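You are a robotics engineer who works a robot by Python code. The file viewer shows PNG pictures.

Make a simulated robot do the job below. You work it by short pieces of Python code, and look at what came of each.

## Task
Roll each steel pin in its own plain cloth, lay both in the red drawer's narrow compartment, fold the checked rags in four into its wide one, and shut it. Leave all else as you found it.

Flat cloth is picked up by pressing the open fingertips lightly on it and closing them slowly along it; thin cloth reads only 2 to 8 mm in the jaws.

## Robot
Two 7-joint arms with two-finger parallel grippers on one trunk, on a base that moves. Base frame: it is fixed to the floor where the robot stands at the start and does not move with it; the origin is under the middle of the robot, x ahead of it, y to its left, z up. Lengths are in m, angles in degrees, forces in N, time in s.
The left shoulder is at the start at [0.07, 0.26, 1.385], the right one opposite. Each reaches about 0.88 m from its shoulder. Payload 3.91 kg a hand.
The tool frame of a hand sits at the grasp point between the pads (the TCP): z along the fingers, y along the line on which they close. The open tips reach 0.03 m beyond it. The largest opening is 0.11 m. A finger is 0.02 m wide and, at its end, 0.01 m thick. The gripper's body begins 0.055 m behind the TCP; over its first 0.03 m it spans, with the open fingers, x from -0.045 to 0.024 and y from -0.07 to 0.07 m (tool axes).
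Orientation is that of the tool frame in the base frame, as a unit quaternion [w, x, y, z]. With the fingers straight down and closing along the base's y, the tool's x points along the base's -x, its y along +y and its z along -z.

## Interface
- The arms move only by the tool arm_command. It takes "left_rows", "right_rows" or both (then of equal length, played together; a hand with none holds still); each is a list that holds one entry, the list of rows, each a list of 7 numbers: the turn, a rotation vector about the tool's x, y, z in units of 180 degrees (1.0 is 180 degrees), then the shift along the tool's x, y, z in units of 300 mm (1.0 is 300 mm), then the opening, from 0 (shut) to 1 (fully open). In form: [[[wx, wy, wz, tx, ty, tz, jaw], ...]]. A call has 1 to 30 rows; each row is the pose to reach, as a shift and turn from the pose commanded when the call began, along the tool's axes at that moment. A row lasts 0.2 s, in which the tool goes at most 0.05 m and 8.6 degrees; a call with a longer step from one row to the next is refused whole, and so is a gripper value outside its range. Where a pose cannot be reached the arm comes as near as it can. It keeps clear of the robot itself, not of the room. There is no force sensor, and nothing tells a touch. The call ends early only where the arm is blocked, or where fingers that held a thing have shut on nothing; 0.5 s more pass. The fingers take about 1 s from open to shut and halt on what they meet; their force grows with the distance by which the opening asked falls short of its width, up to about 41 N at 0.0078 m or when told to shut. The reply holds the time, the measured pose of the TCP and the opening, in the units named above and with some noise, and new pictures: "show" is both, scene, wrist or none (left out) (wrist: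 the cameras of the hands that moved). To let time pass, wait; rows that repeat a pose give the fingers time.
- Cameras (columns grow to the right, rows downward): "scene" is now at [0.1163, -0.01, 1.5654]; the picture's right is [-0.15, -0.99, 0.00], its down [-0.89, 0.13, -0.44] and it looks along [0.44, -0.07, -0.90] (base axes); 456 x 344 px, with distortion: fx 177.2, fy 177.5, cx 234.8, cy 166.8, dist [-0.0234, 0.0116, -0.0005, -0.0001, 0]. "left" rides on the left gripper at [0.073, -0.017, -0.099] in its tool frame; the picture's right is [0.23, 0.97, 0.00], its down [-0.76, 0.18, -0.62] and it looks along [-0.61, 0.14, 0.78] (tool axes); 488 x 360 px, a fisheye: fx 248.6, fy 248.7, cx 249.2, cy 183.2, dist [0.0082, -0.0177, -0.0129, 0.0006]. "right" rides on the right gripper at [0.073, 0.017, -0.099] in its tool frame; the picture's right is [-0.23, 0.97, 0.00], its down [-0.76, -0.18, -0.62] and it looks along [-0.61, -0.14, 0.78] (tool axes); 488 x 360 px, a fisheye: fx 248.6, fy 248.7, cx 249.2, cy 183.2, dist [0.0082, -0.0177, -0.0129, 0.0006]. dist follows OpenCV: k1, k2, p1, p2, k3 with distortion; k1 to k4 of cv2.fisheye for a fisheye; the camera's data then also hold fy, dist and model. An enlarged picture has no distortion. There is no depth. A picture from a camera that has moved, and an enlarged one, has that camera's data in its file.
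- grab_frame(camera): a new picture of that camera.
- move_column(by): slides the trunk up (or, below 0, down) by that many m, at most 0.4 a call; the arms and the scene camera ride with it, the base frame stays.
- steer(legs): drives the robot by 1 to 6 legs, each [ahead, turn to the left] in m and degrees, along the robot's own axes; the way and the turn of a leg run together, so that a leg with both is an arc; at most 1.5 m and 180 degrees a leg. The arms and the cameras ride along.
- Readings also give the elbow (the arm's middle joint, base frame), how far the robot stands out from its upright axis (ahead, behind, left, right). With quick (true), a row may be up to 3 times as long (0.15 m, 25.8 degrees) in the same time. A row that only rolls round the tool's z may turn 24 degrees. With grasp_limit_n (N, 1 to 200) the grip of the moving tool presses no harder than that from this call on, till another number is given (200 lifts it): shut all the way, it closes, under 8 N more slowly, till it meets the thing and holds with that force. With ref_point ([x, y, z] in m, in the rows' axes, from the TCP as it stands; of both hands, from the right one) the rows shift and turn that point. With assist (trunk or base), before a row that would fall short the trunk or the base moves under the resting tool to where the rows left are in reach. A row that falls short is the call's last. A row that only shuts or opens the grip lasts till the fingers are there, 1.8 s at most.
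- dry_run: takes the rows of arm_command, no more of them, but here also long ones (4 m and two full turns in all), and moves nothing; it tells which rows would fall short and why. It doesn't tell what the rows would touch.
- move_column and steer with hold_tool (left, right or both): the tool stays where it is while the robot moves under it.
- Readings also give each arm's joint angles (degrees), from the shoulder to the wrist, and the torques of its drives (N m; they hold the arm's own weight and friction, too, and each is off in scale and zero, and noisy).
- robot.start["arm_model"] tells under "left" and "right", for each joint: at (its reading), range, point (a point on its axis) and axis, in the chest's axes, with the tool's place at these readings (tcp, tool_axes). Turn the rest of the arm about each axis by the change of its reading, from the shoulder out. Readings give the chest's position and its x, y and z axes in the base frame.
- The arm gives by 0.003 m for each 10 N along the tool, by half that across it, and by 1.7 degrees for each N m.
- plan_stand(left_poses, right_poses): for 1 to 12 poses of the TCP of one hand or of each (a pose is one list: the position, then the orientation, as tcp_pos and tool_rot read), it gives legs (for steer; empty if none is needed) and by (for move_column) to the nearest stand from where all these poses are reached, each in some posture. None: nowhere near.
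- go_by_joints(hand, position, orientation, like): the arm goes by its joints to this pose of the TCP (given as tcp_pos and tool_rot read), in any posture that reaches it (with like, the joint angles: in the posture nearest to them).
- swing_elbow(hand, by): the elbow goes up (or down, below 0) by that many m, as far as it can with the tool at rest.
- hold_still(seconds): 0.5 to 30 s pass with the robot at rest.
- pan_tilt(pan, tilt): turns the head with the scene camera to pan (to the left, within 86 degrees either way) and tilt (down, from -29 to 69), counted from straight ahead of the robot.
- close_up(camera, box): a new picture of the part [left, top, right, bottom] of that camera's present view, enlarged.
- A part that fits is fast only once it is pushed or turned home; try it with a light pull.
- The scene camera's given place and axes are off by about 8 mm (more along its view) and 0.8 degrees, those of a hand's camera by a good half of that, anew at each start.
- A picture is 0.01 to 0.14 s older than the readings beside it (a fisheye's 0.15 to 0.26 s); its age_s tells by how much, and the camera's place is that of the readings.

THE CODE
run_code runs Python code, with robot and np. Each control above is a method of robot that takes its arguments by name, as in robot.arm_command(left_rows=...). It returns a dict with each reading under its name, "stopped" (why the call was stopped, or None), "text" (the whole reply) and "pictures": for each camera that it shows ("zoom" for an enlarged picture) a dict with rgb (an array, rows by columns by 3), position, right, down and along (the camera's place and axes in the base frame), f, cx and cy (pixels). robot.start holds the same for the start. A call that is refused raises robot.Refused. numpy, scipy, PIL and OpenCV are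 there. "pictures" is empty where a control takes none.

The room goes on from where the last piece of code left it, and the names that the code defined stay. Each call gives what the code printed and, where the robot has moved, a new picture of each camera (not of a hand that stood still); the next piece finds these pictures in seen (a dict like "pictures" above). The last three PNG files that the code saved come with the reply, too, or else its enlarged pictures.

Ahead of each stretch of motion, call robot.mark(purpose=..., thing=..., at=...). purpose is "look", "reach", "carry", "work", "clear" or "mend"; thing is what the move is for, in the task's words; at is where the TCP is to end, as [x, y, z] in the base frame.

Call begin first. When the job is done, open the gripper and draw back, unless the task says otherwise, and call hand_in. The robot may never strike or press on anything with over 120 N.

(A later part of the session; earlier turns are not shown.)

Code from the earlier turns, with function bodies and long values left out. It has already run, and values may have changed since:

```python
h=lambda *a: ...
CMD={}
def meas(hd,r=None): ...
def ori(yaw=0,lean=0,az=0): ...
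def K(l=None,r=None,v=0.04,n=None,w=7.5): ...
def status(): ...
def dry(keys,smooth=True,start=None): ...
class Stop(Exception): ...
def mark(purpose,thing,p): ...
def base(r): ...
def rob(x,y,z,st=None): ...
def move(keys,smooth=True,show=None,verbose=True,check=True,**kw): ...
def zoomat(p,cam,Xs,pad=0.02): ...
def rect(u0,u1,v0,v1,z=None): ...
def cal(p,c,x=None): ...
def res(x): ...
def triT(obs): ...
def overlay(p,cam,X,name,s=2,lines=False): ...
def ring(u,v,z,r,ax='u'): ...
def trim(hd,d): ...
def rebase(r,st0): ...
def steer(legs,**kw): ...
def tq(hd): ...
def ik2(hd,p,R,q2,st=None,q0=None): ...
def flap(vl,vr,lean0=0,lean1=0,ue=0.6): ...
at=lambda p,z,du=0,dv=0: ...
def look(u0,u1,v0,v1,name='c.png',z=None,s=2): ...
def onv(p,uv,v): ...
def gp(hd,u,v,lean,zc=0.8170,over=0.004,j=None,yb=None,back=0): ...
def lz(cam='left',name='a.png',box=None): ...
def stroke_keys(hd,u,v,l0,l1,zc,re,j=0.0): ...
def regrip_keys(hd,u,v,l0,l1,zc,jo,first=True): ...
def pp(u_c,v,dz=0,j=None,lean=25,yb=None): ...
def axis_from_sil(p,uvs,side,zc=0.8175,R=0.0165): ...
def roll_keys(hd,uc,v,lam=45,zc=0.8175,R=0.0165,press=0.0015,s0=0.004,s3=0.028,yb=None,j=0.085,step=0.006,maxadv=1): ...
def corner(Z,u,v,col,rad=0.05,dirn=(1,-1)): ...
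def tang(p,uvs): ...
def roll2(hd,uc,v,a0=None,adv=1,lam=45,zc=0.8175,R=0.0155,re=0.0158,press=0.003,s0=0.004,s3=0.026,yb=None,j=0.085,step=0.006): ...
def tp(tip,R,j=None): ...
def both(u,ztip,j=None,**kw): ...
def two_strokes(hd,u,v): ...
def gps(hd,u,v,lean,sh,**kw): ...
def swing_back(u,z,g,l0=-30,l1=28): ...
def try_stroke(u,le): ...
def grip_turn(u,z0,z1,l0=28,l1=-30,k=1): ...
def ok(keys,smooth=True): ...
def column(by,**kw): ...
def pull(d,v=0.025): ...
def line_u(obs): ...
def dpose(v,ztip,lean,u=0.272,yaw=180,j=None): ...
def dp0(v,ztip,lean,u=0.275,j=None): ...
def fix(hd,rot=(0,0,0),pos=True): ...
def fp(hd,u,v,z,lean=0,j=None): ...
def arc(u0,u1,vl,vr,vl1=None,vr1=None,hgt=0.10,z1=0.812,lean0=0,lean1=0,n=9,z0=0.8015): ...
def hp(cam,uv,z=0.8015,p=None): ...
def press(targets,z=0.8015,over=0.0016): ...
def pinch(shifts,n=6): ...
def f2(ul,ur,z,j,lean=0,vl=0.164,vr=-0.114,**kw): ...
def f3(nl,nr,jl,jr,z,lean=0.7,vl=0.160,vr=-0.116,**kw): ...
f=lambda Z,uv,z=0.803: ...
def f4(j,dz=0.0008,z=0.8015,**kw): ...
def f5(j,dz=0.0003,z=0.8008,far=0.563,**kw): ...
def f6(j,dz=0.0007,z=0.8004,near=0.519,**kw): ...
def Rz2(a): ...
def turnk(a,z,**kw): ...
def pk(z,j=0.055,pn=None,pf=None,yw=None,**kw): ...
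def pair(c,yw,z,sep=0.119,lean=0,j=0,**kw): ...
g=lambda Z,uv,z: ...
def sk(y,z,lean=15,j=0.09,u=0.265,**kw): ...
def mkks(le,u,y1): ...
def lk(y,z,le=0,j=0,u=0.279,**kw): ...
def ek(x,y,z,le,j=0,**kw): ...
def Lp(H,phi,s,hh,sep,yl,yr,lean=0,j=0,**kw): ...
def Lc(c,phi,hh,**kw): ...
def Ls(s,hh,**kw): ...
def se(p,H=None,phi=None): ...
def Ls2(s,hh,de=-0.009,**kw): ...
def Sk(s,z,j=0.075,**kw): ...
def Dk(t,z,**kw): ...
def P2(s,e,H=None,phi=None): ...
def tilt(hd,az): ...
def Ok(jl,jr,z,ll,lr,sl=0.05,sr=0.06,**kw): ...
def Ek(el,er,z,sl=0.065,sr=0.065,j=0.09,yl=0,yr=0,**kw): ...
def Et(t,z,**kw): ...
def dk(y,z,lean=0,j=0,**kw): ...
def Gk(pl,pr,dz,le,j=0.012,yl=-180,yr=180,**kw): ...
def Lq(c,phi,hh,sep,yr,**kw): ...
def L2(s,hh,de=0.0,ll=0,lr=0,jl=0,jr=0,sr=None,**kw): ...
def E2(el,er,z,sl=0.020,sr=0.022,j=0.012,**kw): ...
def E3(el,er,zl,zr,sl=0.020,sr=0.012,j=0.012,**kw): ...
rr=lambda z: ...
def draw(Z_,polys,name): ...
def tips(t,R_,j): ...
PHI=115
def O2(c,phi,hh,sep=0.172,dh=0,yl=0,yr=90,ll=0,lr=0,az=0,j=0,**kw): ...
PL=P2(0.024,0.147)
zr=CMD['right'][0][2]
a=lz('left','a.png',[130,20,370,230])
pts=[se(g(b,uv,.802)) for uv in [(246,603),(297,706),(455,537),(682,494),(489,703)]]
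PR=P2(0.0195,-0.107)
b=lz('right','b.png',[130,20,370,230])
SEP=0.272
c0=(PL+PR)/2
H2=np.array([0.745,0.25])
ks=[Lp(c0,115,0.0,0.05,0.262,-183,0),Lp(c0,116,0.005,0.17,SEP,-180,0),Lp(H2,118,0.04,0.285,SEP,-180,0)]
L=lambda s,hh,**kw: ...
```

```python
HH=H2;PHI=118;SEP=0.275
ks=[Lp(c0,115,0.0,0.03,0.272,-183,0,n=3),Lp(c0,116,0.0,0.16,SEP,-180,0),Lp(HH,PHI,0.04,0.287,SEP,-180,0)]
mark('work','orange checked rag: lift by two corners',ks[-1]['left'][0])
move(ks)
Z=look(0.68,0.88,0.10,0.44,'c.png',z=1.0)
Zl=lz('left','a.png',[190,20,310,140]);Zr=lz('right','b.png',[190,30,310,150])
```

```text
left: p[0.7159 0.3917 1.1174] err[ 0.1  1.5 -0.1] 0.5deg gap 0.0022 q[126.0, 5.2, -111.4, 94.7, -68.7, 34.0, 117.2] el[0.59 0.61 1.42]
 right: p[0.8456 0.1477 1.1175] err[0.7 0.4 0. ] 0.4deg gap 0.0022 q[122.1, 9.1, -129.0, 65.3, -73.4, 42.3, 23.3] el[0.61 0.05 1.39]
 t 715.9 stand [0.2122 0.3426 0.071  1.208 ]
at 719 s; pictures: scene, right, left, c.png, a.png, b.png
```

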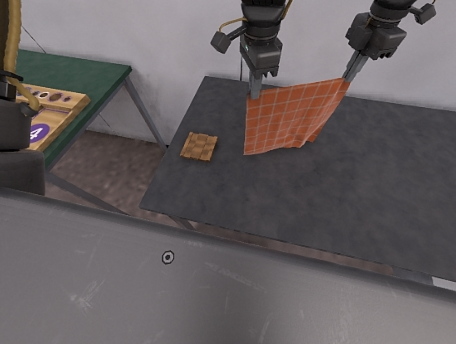

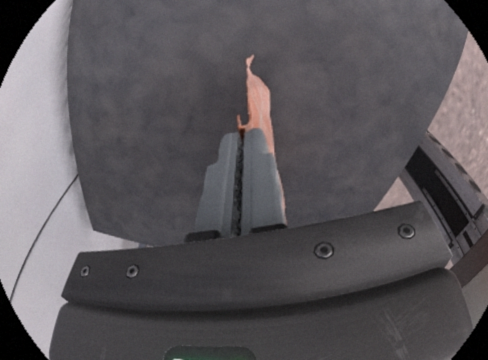

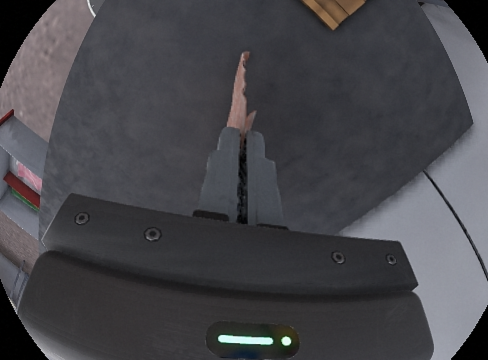

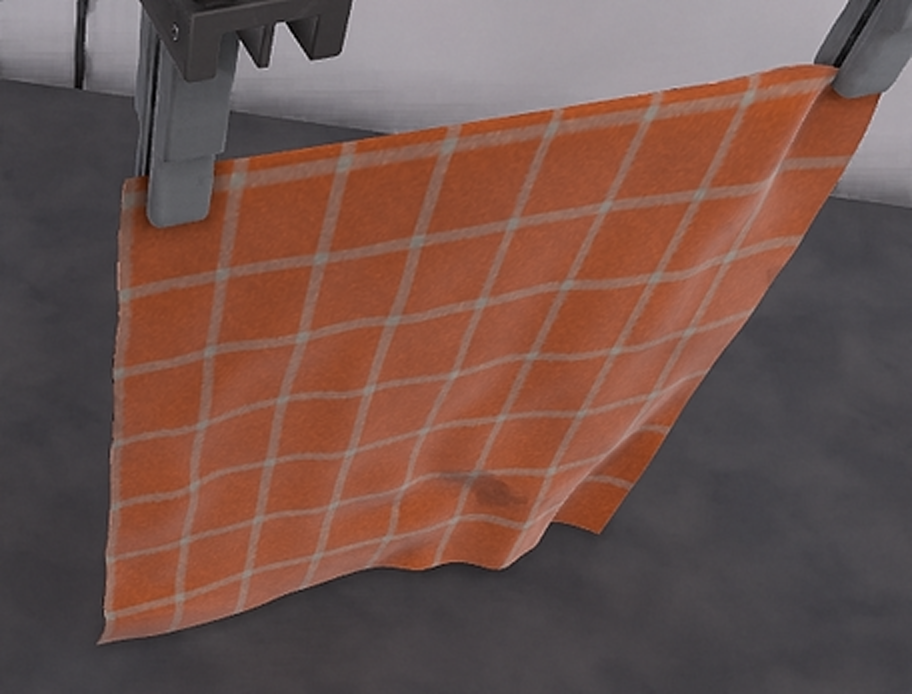

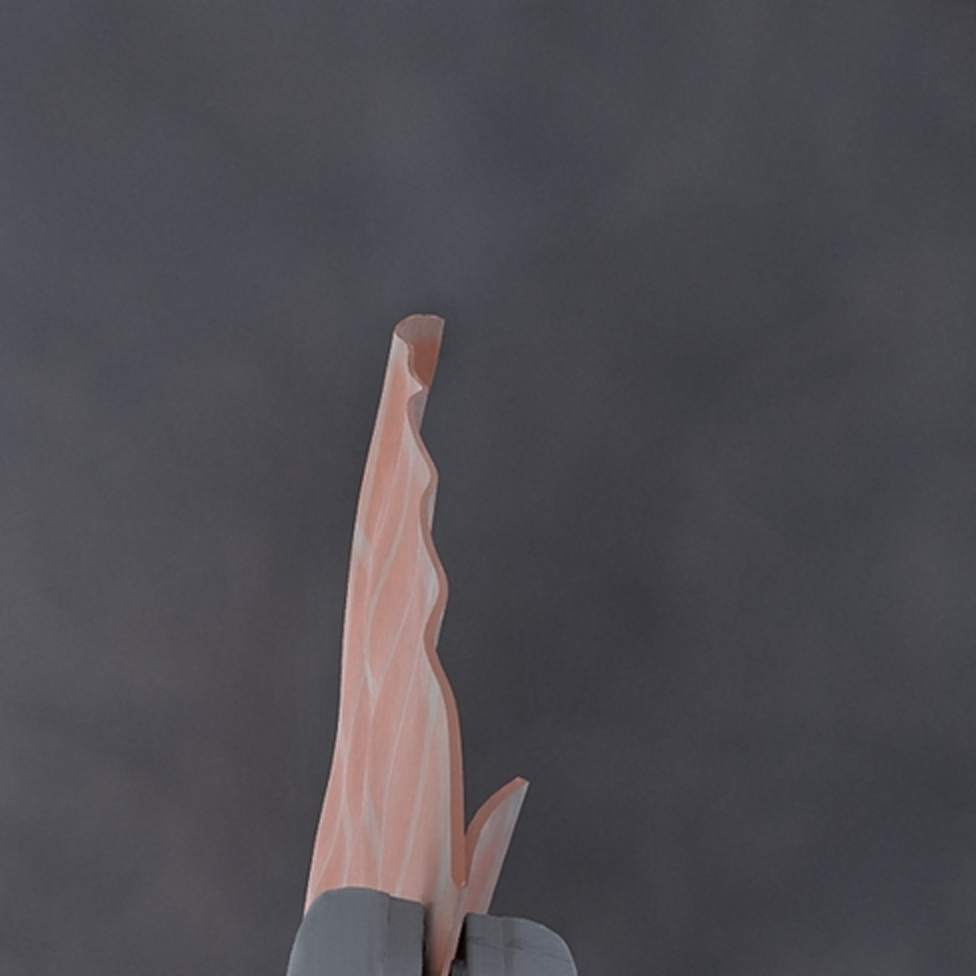

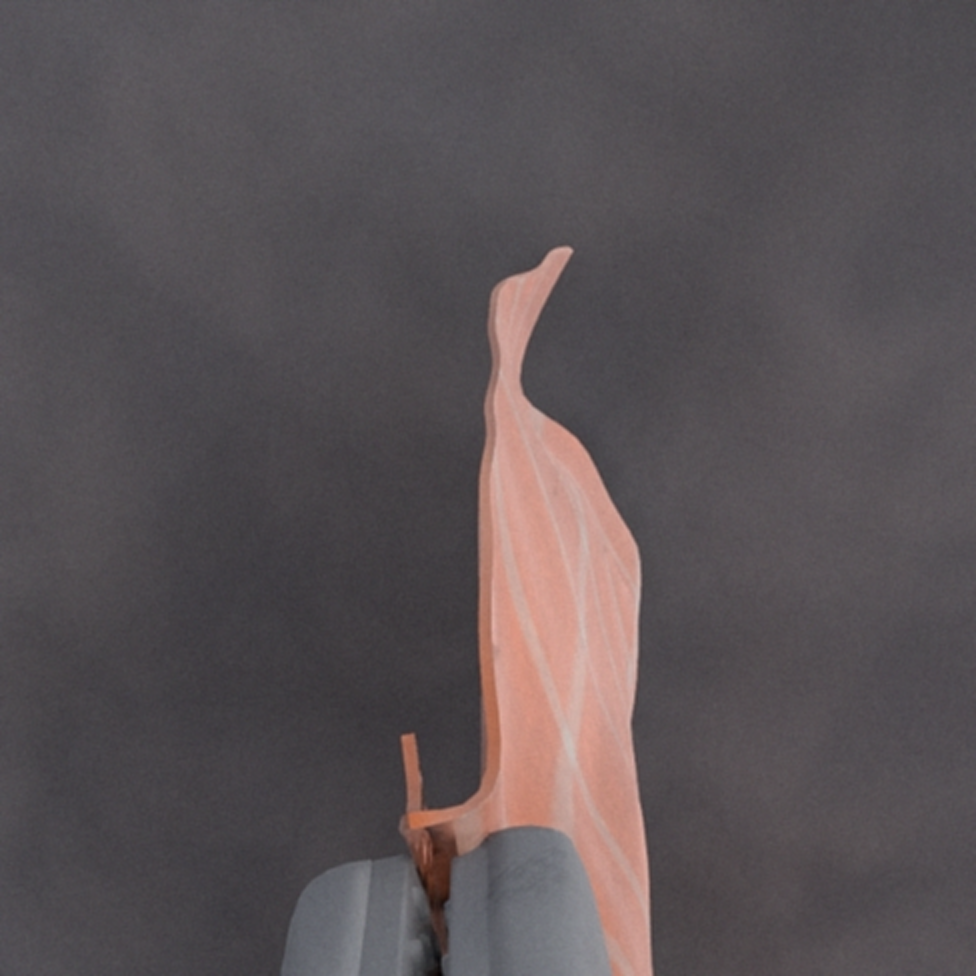

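```python
A,e=triT([(Z,h(99,643)),(Zl,h(420,314))]);print(A,e,se(A))
A,e=triT([(Z,h(99,643)),(Zl,h(443,318))]);print(A,e,se(A))
B,e=triT([(Z,h(600,535)),(Zr,h(570,248))]);print(B,e,se(B))
print(np.linalg.norm(A-B))
Z2=look(0.68,0.74,0.36,0.44,'c.png',z=0.83)
```

```text
[0.6995 0.3995 0.8299] [0.0016, 0.0016] [0.03  0.153]
[0.7046 0.4006 0.8218] [0.0022, 0.0022] [0.035 0.152]
[0.8328 0.1346 0.8227] [0.0039, 0.0039] [ 0.023 -0.143]
0.2952108333501452
at 719 s; pictures: c.png
```

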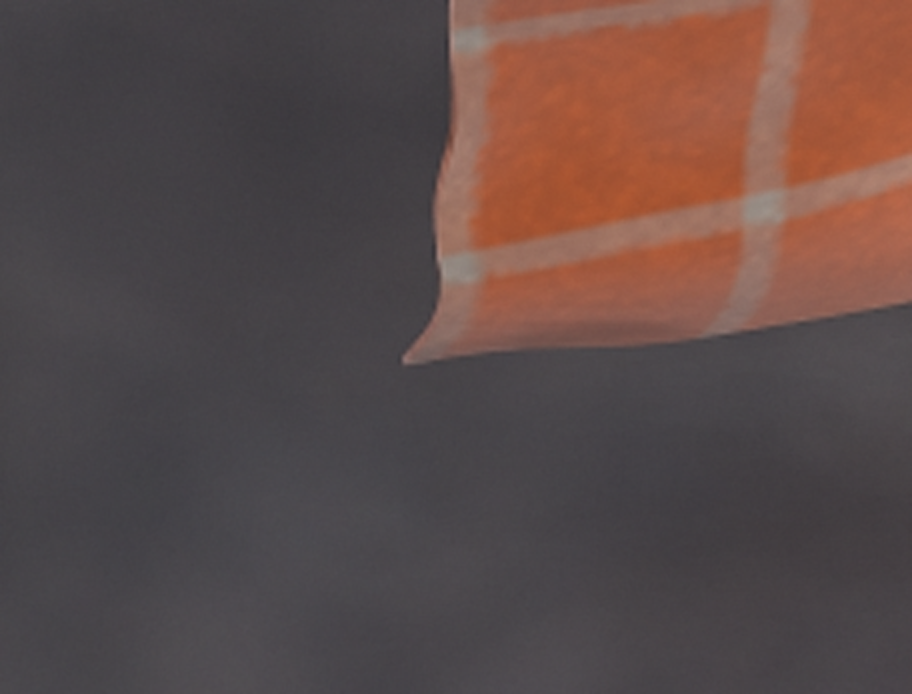

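```python
L=lambda s,hh,**kw:Lp(HH,PHI,s,hh,SEP,-180,0,**kw)
ks=[L(0.018,0.263,v=0.02),L(-0.033,0.234,v=0.025),L(-0.104,0.176,v=0.03),L(-0.168,0.121,v=0.03)]
mark('work','orange checked rag: first fold',ks[-1]['left'][0])
move(ks)
Z=look(0.50,0.92,0.05,0.48,'c.png',z=0.82)
Zl=lz('left','a.png',[220,50,440,240]);Zr=lz('right','b.png',[70,60,290,250])
```

```text
left: p[0.5334 0.2925 0.952 ] err[ 1.3 -0.   0.5] 0.1deg gap 0.0022 q[108.9, -13.3, -106.0, 117.8, -63.5, 7.0, 158.1] el[0.63 0.49 1.32]
 right: p[0.6632 0.049  0.9504] err[ 2.  -0.7 -1.1] 0.5deg gap 0.0019 q[113.2, 40.9, -124.4, 121.6, -64.9, 5.2, 48.4] el[ 0.57 -0.15  1.31]
 t 722.2 stand [0.2119 0.3417 0.071  1.2086]
at 722 s; pictures: scene, right, left, c.png, a.png, b.png
```

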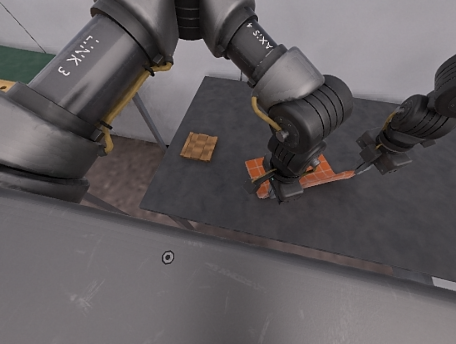

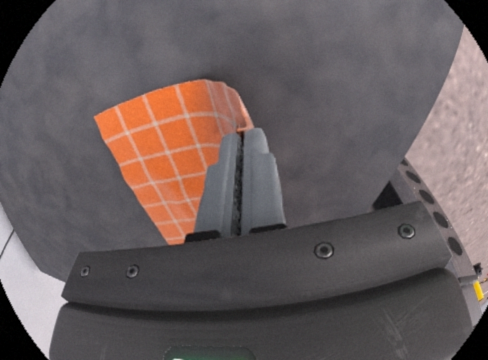

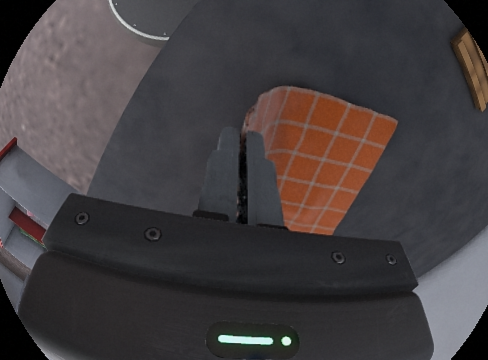

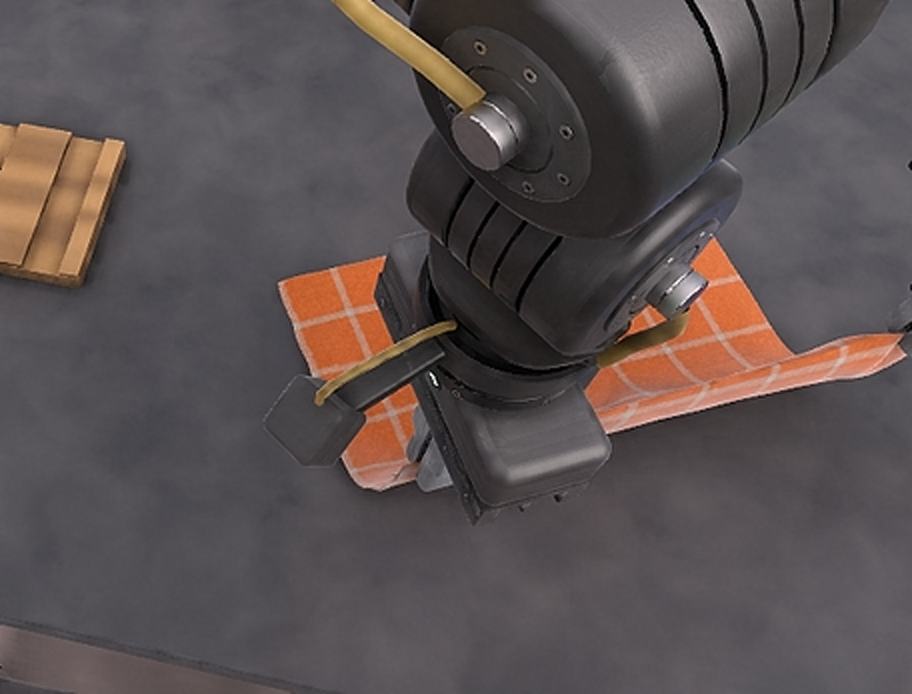

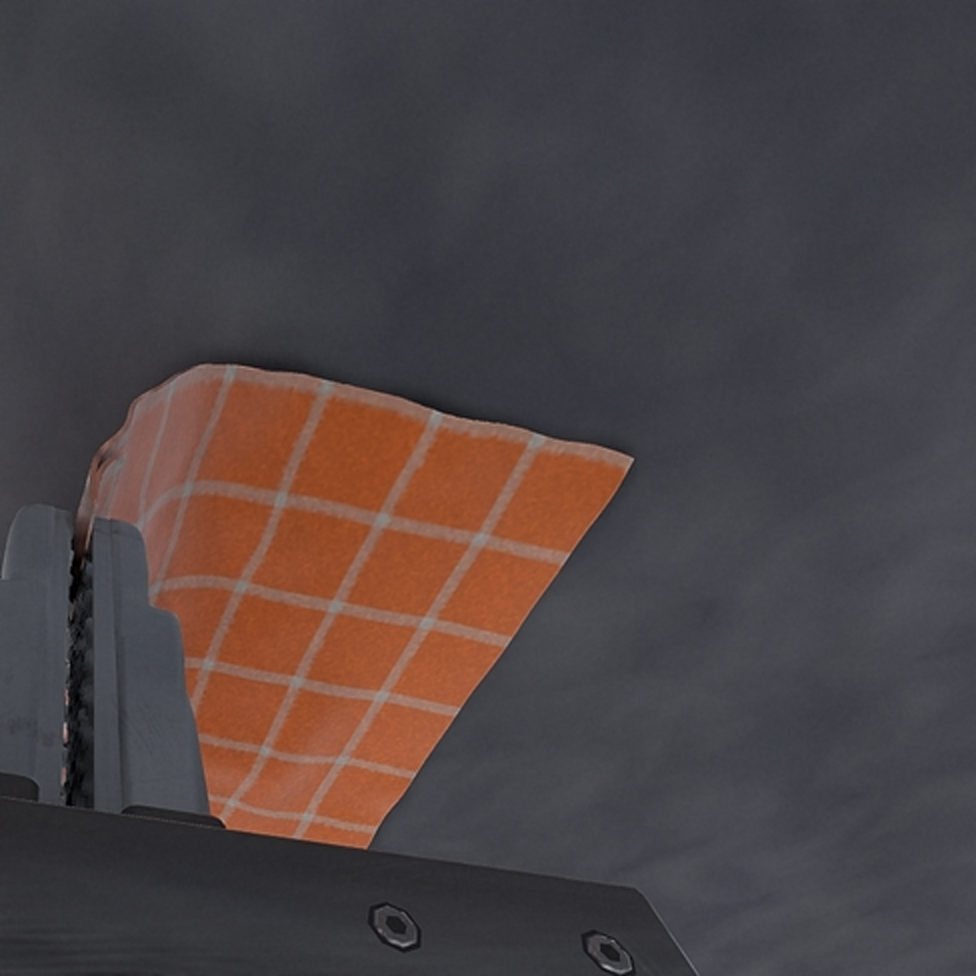

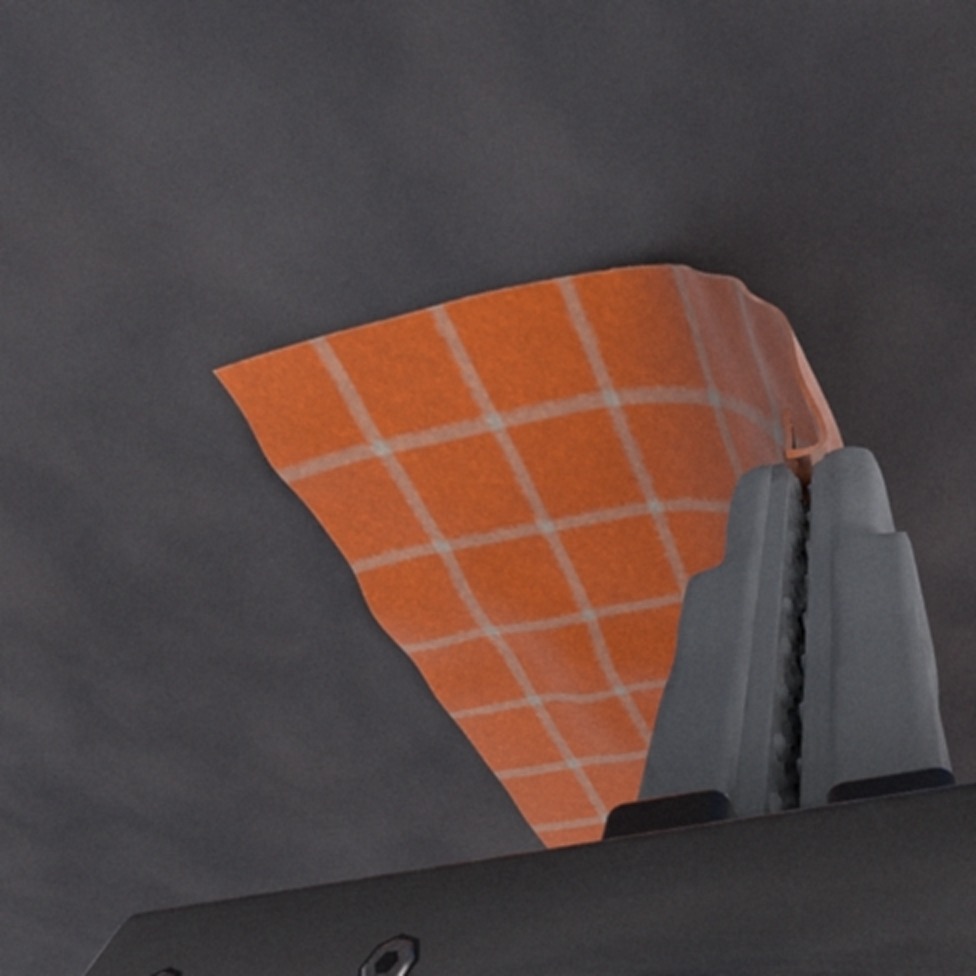

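```python
for uv in [(634,458),(538,437),(437,414),(328,382),(568,556),(510,640),(457,713),(415,774)]: print('L',uv,se(g(Zl,uv,0.802)))
for uv in [(214,370),(318,340),(440,306),(568,278),(280,474),(356,569),(406,650),(455,716)]: print('R',uv,se(g(Zr,uv,0.802)))
print(se(meas('left')[0]),se(meas('right')[0]))
```

```text
L (634, 458) [0.026 0.151]
L (538, 437) [-0.012  0.15 ]
L (437, 414) [-0.048  0.15 ]
L (328, 382) [-0.088  0.152]
L (568, 556) [0.026 0.112]
L (510, 640) [0.026 0.072]
L (457, 713) [0.024 0.031]
L (415, 774) [ 0.024 -0.007]
R (214, 370) [ 0.021 -0.16 ]
R (318, 340) [-0.015 -0.161]
R (440, 306) [-0.056 -0.162]
R (568, 278) [-0.095 -0.16 ]
R (280, 474) [ 0.025 -0.124]
R (356, 569) [ 0.022 -0.084]
R (406, 650) [ 0.025 -0.046]
R (455, 716) [ 0.025 -0.009]
[-0.167  0.137] [-0.167 -0.139]
at 722 s; pictures: none, as the robot has not moved
```

```python
SEP=0.277
ks=[L2(-0.133,0.120,-0.002,3,3,v=0.025),L2(-0.091,0.097,-0.003,10,10,v=0.025),L2(-0.055,0.061,-0.004,17,17,v=0.025),L2(-0.031,0.030,-0.004,18,18,v=0.02),L2(-0.024,0.011,-0.004,10,10,v=0.012)]
print(ok(ks))
move(ks)
Z=look(0.56,0.88,0.04,0.44,'c.png',z=0.81)
Zl=lz('left','a.png',[130,20,370,220]);Zr=lz('right','b.png',[120,20,360,220])
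```

```text
True
 left: p[0.6574 0.3549 0.8412] err[ 1.3 -0.2  0.2] 0.5deg gap 0.0022 q[96.8, -7.8, -122.4, 101.4, -62.8, -6.7, 135.9] el[0.65 0.53 1.24]
 right: p[0.7881 0.1112 0.8408] err[ 2.   0.8 -0.2] 0.7deg gap 0.0019 q[95.1, 28.7, -123.1, 92.6, -50.5, -2.6, 35.1] el[ 0.63 -0.08  1.22]
 t 724.9 stand [0.2119 0.3421 0.0761 1.2075]
at 725 s; pictures: scene, right, left, c.png, a.png, b.png
```

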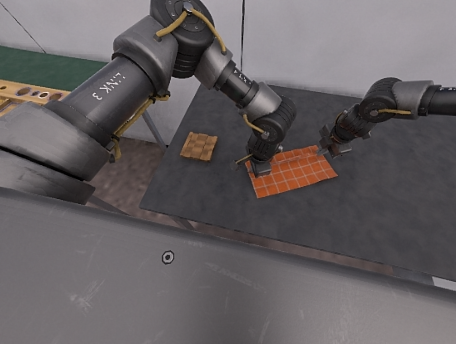

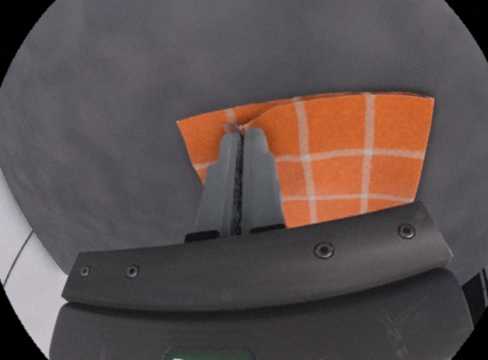

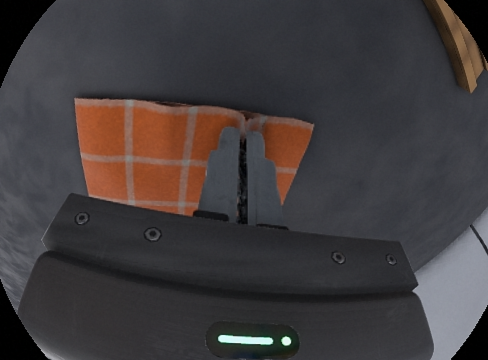

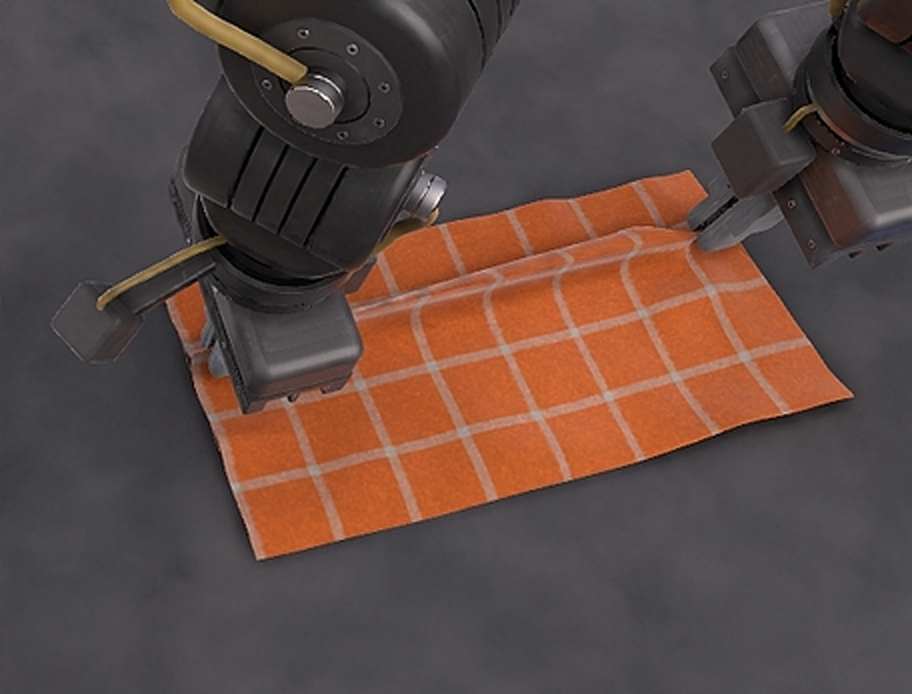

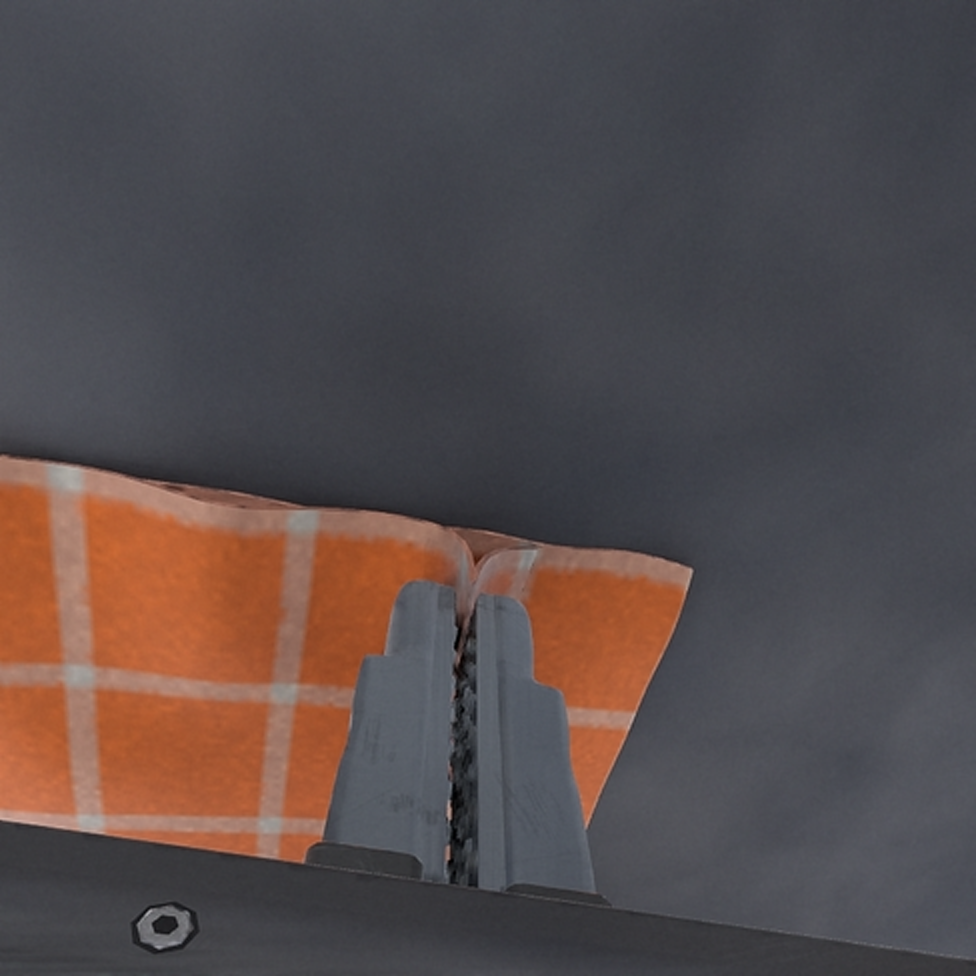

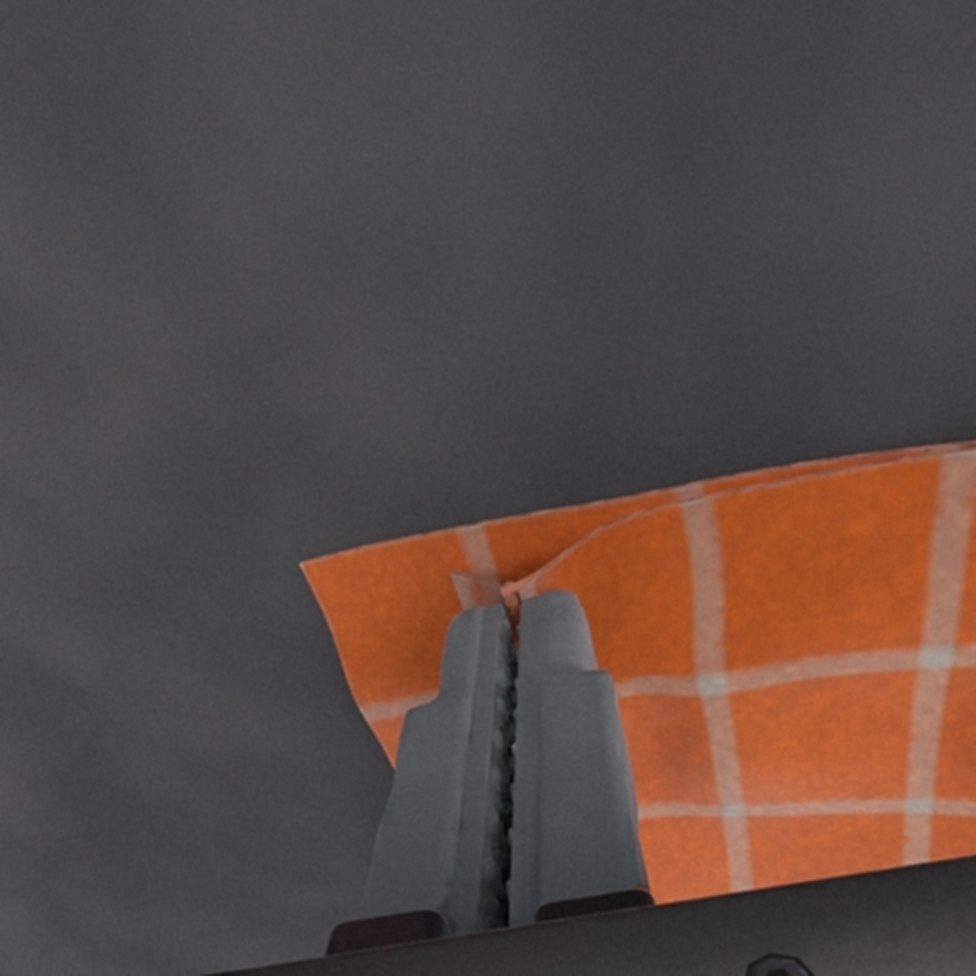

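```python
for uv,z in [((692,571),.802),((303,518),.808),((65,475),.806),((285,692),.807),((79,678),.806)]: print('L',uv,se(g(Zl,uv,z)))
for uv,z in [((300,563),.802),((698,505),.807),((957,458),.806),((712,685),.807),((936,657),.806)]: print('R',uv,se(g(Zr,uv,z)))
for uv in [(258,559),(853,397),(570,480)]: print(se(g(Z,uv,0.803)))
```

```text
L (692, 571) [0.025 0.149]
L (303, 518) [-0.054  0.151]
L (65, 475) [-0.092  0.152]
L (285, 692) [-0.055  0.114]
L (79, 678) [-0.093  0.113]
R (300, 563) [ 0.024 -0.161]
R (698, 505) [-0.055 -0.163]
R (957, 458) [-0.094 -0.163]
R (712, 685) [-0.054 -0.127]
R (936, 657) [-0.094 -0.128]
[-0.129  0.15 ]
[-0.13  -0.171]
[-0.133 -0.011]
at 725 s; pictures: none, as the robot has not moved
```

```python
mark('work','orange checked rag: lay the hem flat',L2(-0.025,0,-0.004)['left'][0])
move([L2(-0.025,0.005,-0.004,2,1.5,n=2),L2(-0.025,-0.0012,-0.004,1,0.6,n=2)],smooth=False,check=False)
print(tilt('left',PHI-90),tilt('right',PHI-90))
```

```text
left: p[0.66   0.3568 0.8329] err[0.7 0.1 3.6] 0.4deg gap 0.0022 q[94.4, -3.3, -121.3, 97.4, -58.7, -0.3, 127.9] el[0.66 0.55 1.22]
 right: p[0.7919 0.1141 0.833 ] err[2.4 1.8 3.7] 0.9deg gap 0.0019 q[94.7, 21.7, -125.7, 82.5, -55.4, 8.0, 33.9] el[ 0.64 -0.03  1.22]
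 t 726.2 stand [0.2106 0.3428 0.0786 1.2088]
1.0146955686894257 1.3397495271578483
at 726 s; pictures: scene, right, left
```

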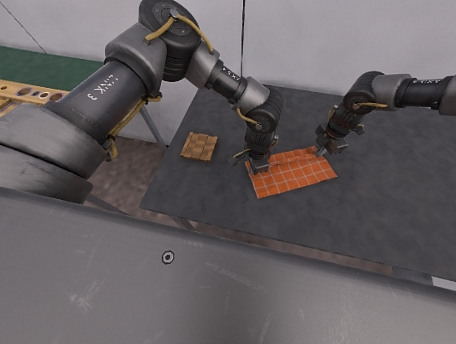

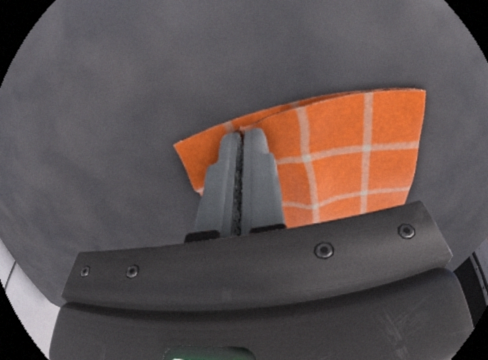

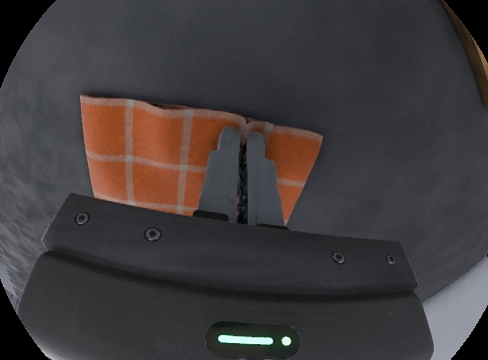

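```python
SEP=0.280
move([L2(-0.025,-0.0012,-0.004,0.95,0.1,jl=0.044,jr=0.044,n=10)],smooth=False,check=False)
Z=look(0.56,0.88,0.04,0.44,'c.png',z=0.81)
Zl=lz('left','a.png',[130,20,370,220]);Zr=lz('right','b.png',[120,20,360,220])
```

```text
left: p[0.6768 0.3686 0.8329] err[-1.3  0.2  3.6] 0.6deg gap 0.0434 q[94.5, -1.3, -121.6, 95.3, -58.0, 1.3, 124.0] el[0.66 0.57 1.22]
 right: p[0.8114 0.1204 0.8326] err[ 1.5 -1.   3.3] 0.6deg gap 0.0437 q[94.0, 18.0, -126.2, 75.4, -56.6, 11.5, 31.6] el[ 0.65 -0.01  1.22]
 t 728.5 stand [0.2104 0.3423 0.071  1.2085]
at 729 s; pictures: scene, right, left, c.png, a.png, b.png
```

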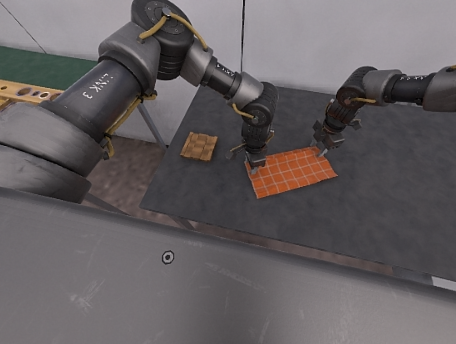

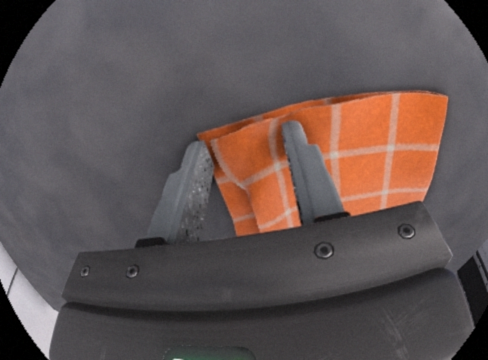

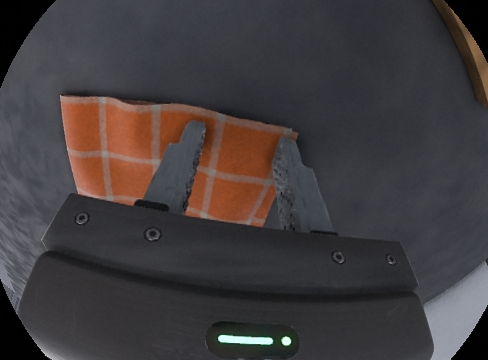

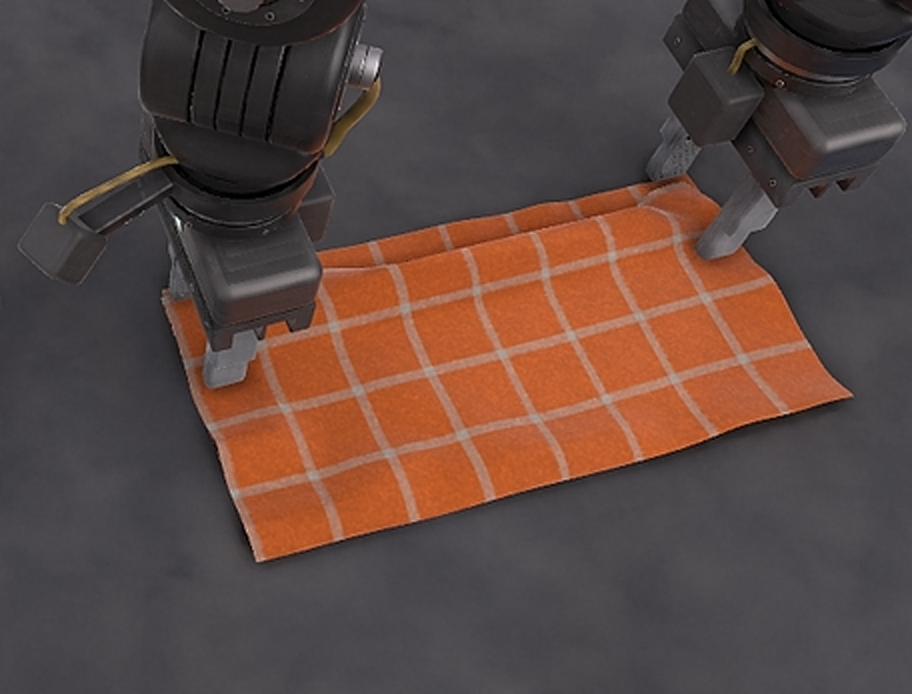

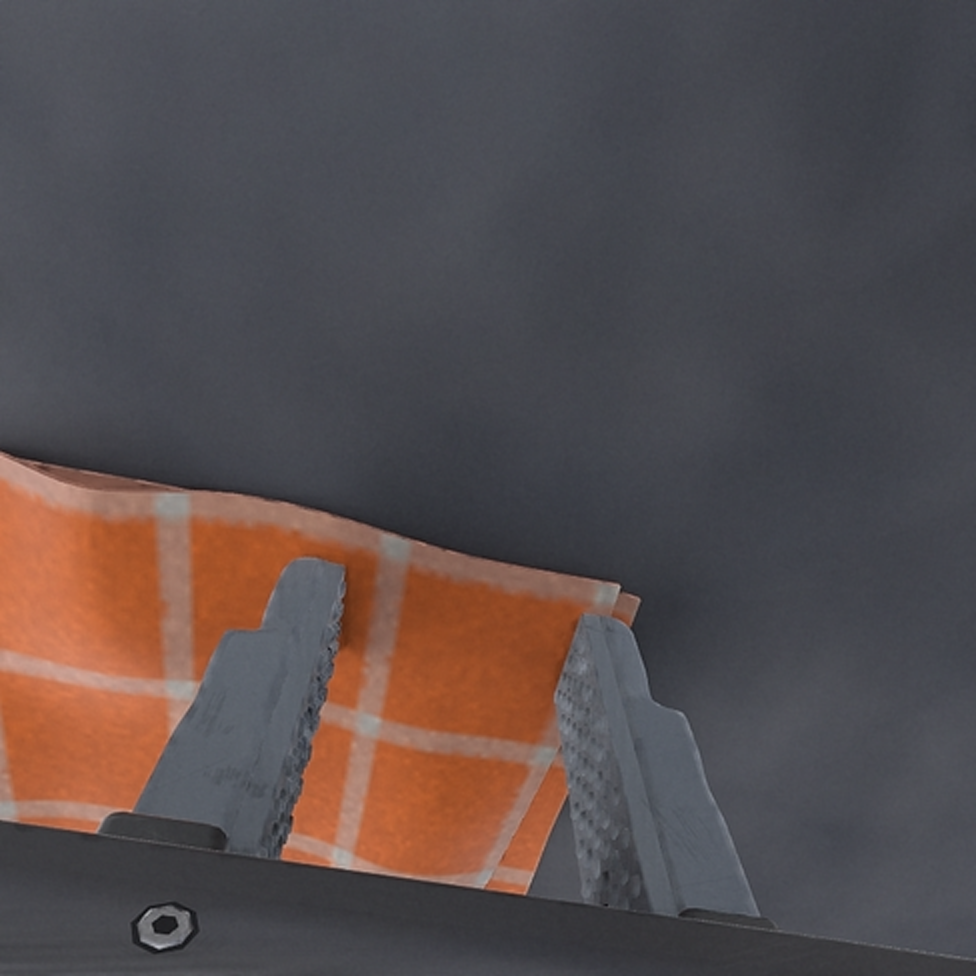

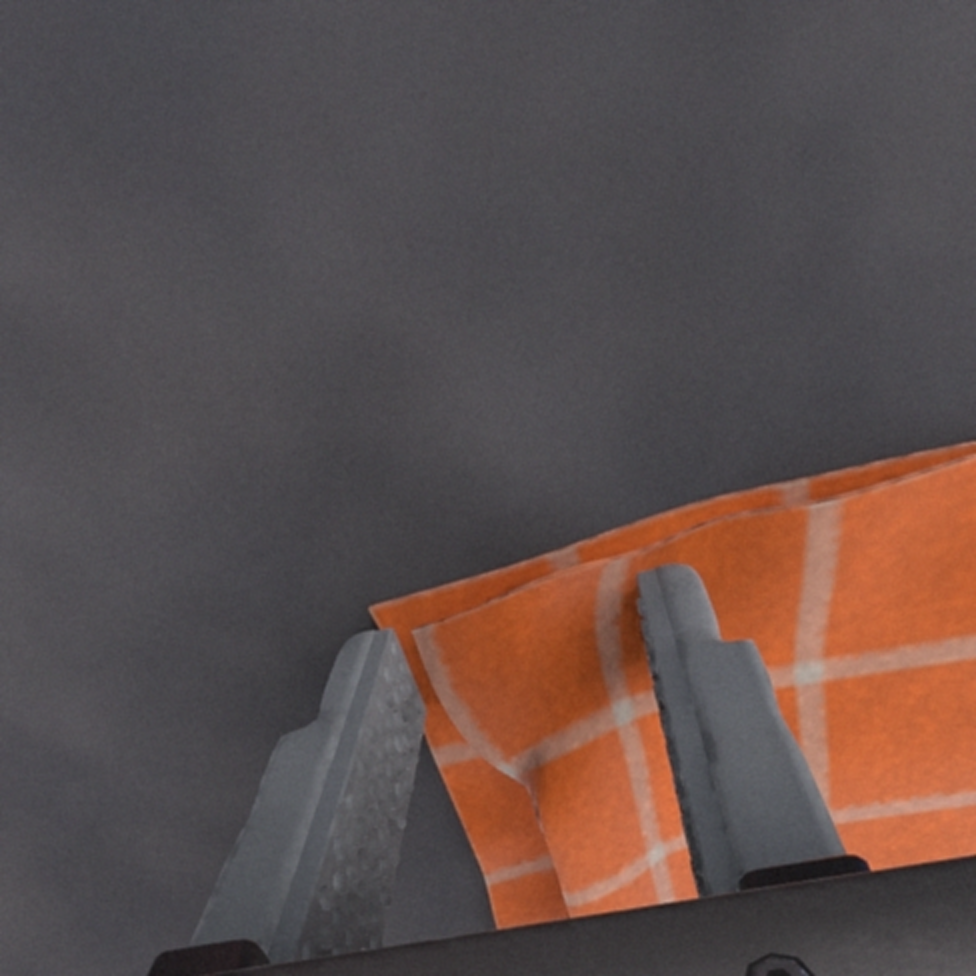

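```python
YW=28.5
PN=P2(-0.121,-0.014);PF=P2(-0.007,-0.009)
mark('reach','orange checked rag',(*PN,0.832))
k0=L2(-0.025,0.010,-0.004,0.95,0.1,jl=0.044,jr=0.044,v=0.006)
k1=L2(-0.03,0.04,-0.004,0,0,jl=0.05,jr=0.05,sr=-0.04,v=0.03)
mid=K(l=tp((*P2(-0.005,0.075),0.85),ori(-106),0.06),r=tp((*P2(-0.095,-0.09),0.85),ori(74),0.06),w=8.3)
ks=[k0,k1,mid,pk(0.822,j=0.07,w=8.3)]
print(ok(ks))
move(ks)
a=lz('left','a.png',[20,20,460,260]);b=lz('right','b.png',[20,20,470,260])
Z=look(0.56,0.88,0.04,0.44,'c.png',z=0.81)
```

```text
False
DRY 16 left hand would fall short: row 16 (row 16: the arm would meet the other arm; short by 0.009 m and 4.0 degrees; another posture of the arm reaches the last pose; with assist the robot looks for a place from which the rows are in reach)
right hand would fall short: row 16 (row 16: the arm would meet the other arm; short by 0.016 m and 8.0 degrees; another posture of the arm reaches the last pose; with assist the robot looks for a place from which the rows are in reach)
Traceback (most recent call last):
  File "code258", line 9, in <module>
    move(ks)
    ~~~~^^^^
  File "code11", line 10, in move
    print('DRY',n,d['text'][:900]);raise Stop('dry')
                                   ^^^^^^^^^^^^^^^^^
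Stop: dry
at 729 s; pictures: scene
```

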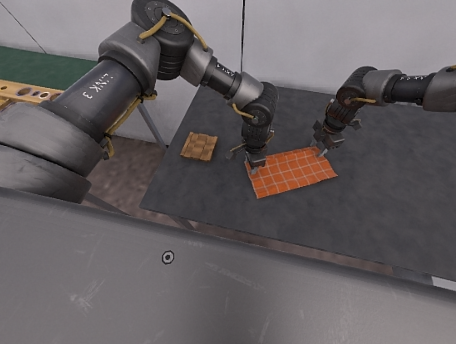

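```python
def pk2(z,j=0.07,ll=0,lr=0,**kw):
    return K(l=tp((*PF,z),ori(YW-180,ll,YW+180),j),r=tp((*PN,z),ori(YW,lr,YW),j),**kw)
for ll,lr in ((1.5,1.5),(0,3),(2,3),(3,3),(0,5),(3,5)):
    print(ll,lr,ok([k0,k1,mid,pk2(0.822,ll=ll,lr=lr,w=8.3),pk2(0.80,ll=ll,lr=lr)]))
```

```text
1.5 1.5 True
0 3 True
2 3 True
3 3 True
0 5 True
3 5 False
at 729 s; pictures: scene
```

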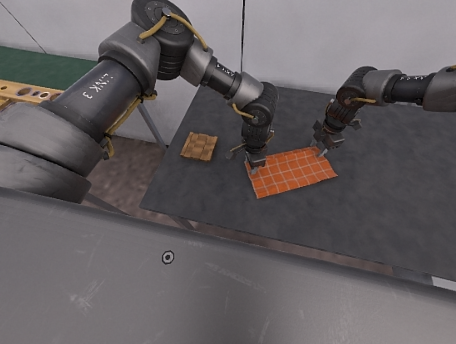

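```python
move([k0,k1,mid,pk2(0.822,ll=1.5,lr=2,w=8.3)])
a=lz('left','a.png',[20,20,460,260]);b=lz('right','b.png',[20,20,470,260])
Z=look(0.56,0.88,0.04,0.44,'c.png',z=0.81)
```

```text
left: p[0.7446 0.2408 0.8515] err[ 0.9  1.6 -0.5] 0.4deg gap 0.0694 q[86.0, -21.8, -109.1, 45.9, -74.1, 11.1, 8.2] el[0.62 0.44 1.17]
 right: p[0.6466 0.1794 0.8508] err[ 2.8 -0.9 -1.2] 0.5deg gap 0.0698 q[90.6, 23.9, -112.1, 117.3, -69.1, -11.7, 152.9] el[ 0.64 -0.04  1.2 ]
 t 732.9 stand [0.2122 0.3429 0.0761 1.2078]
at 733 s; pictures: scene, right, left, a.png, b.png, c.png
```

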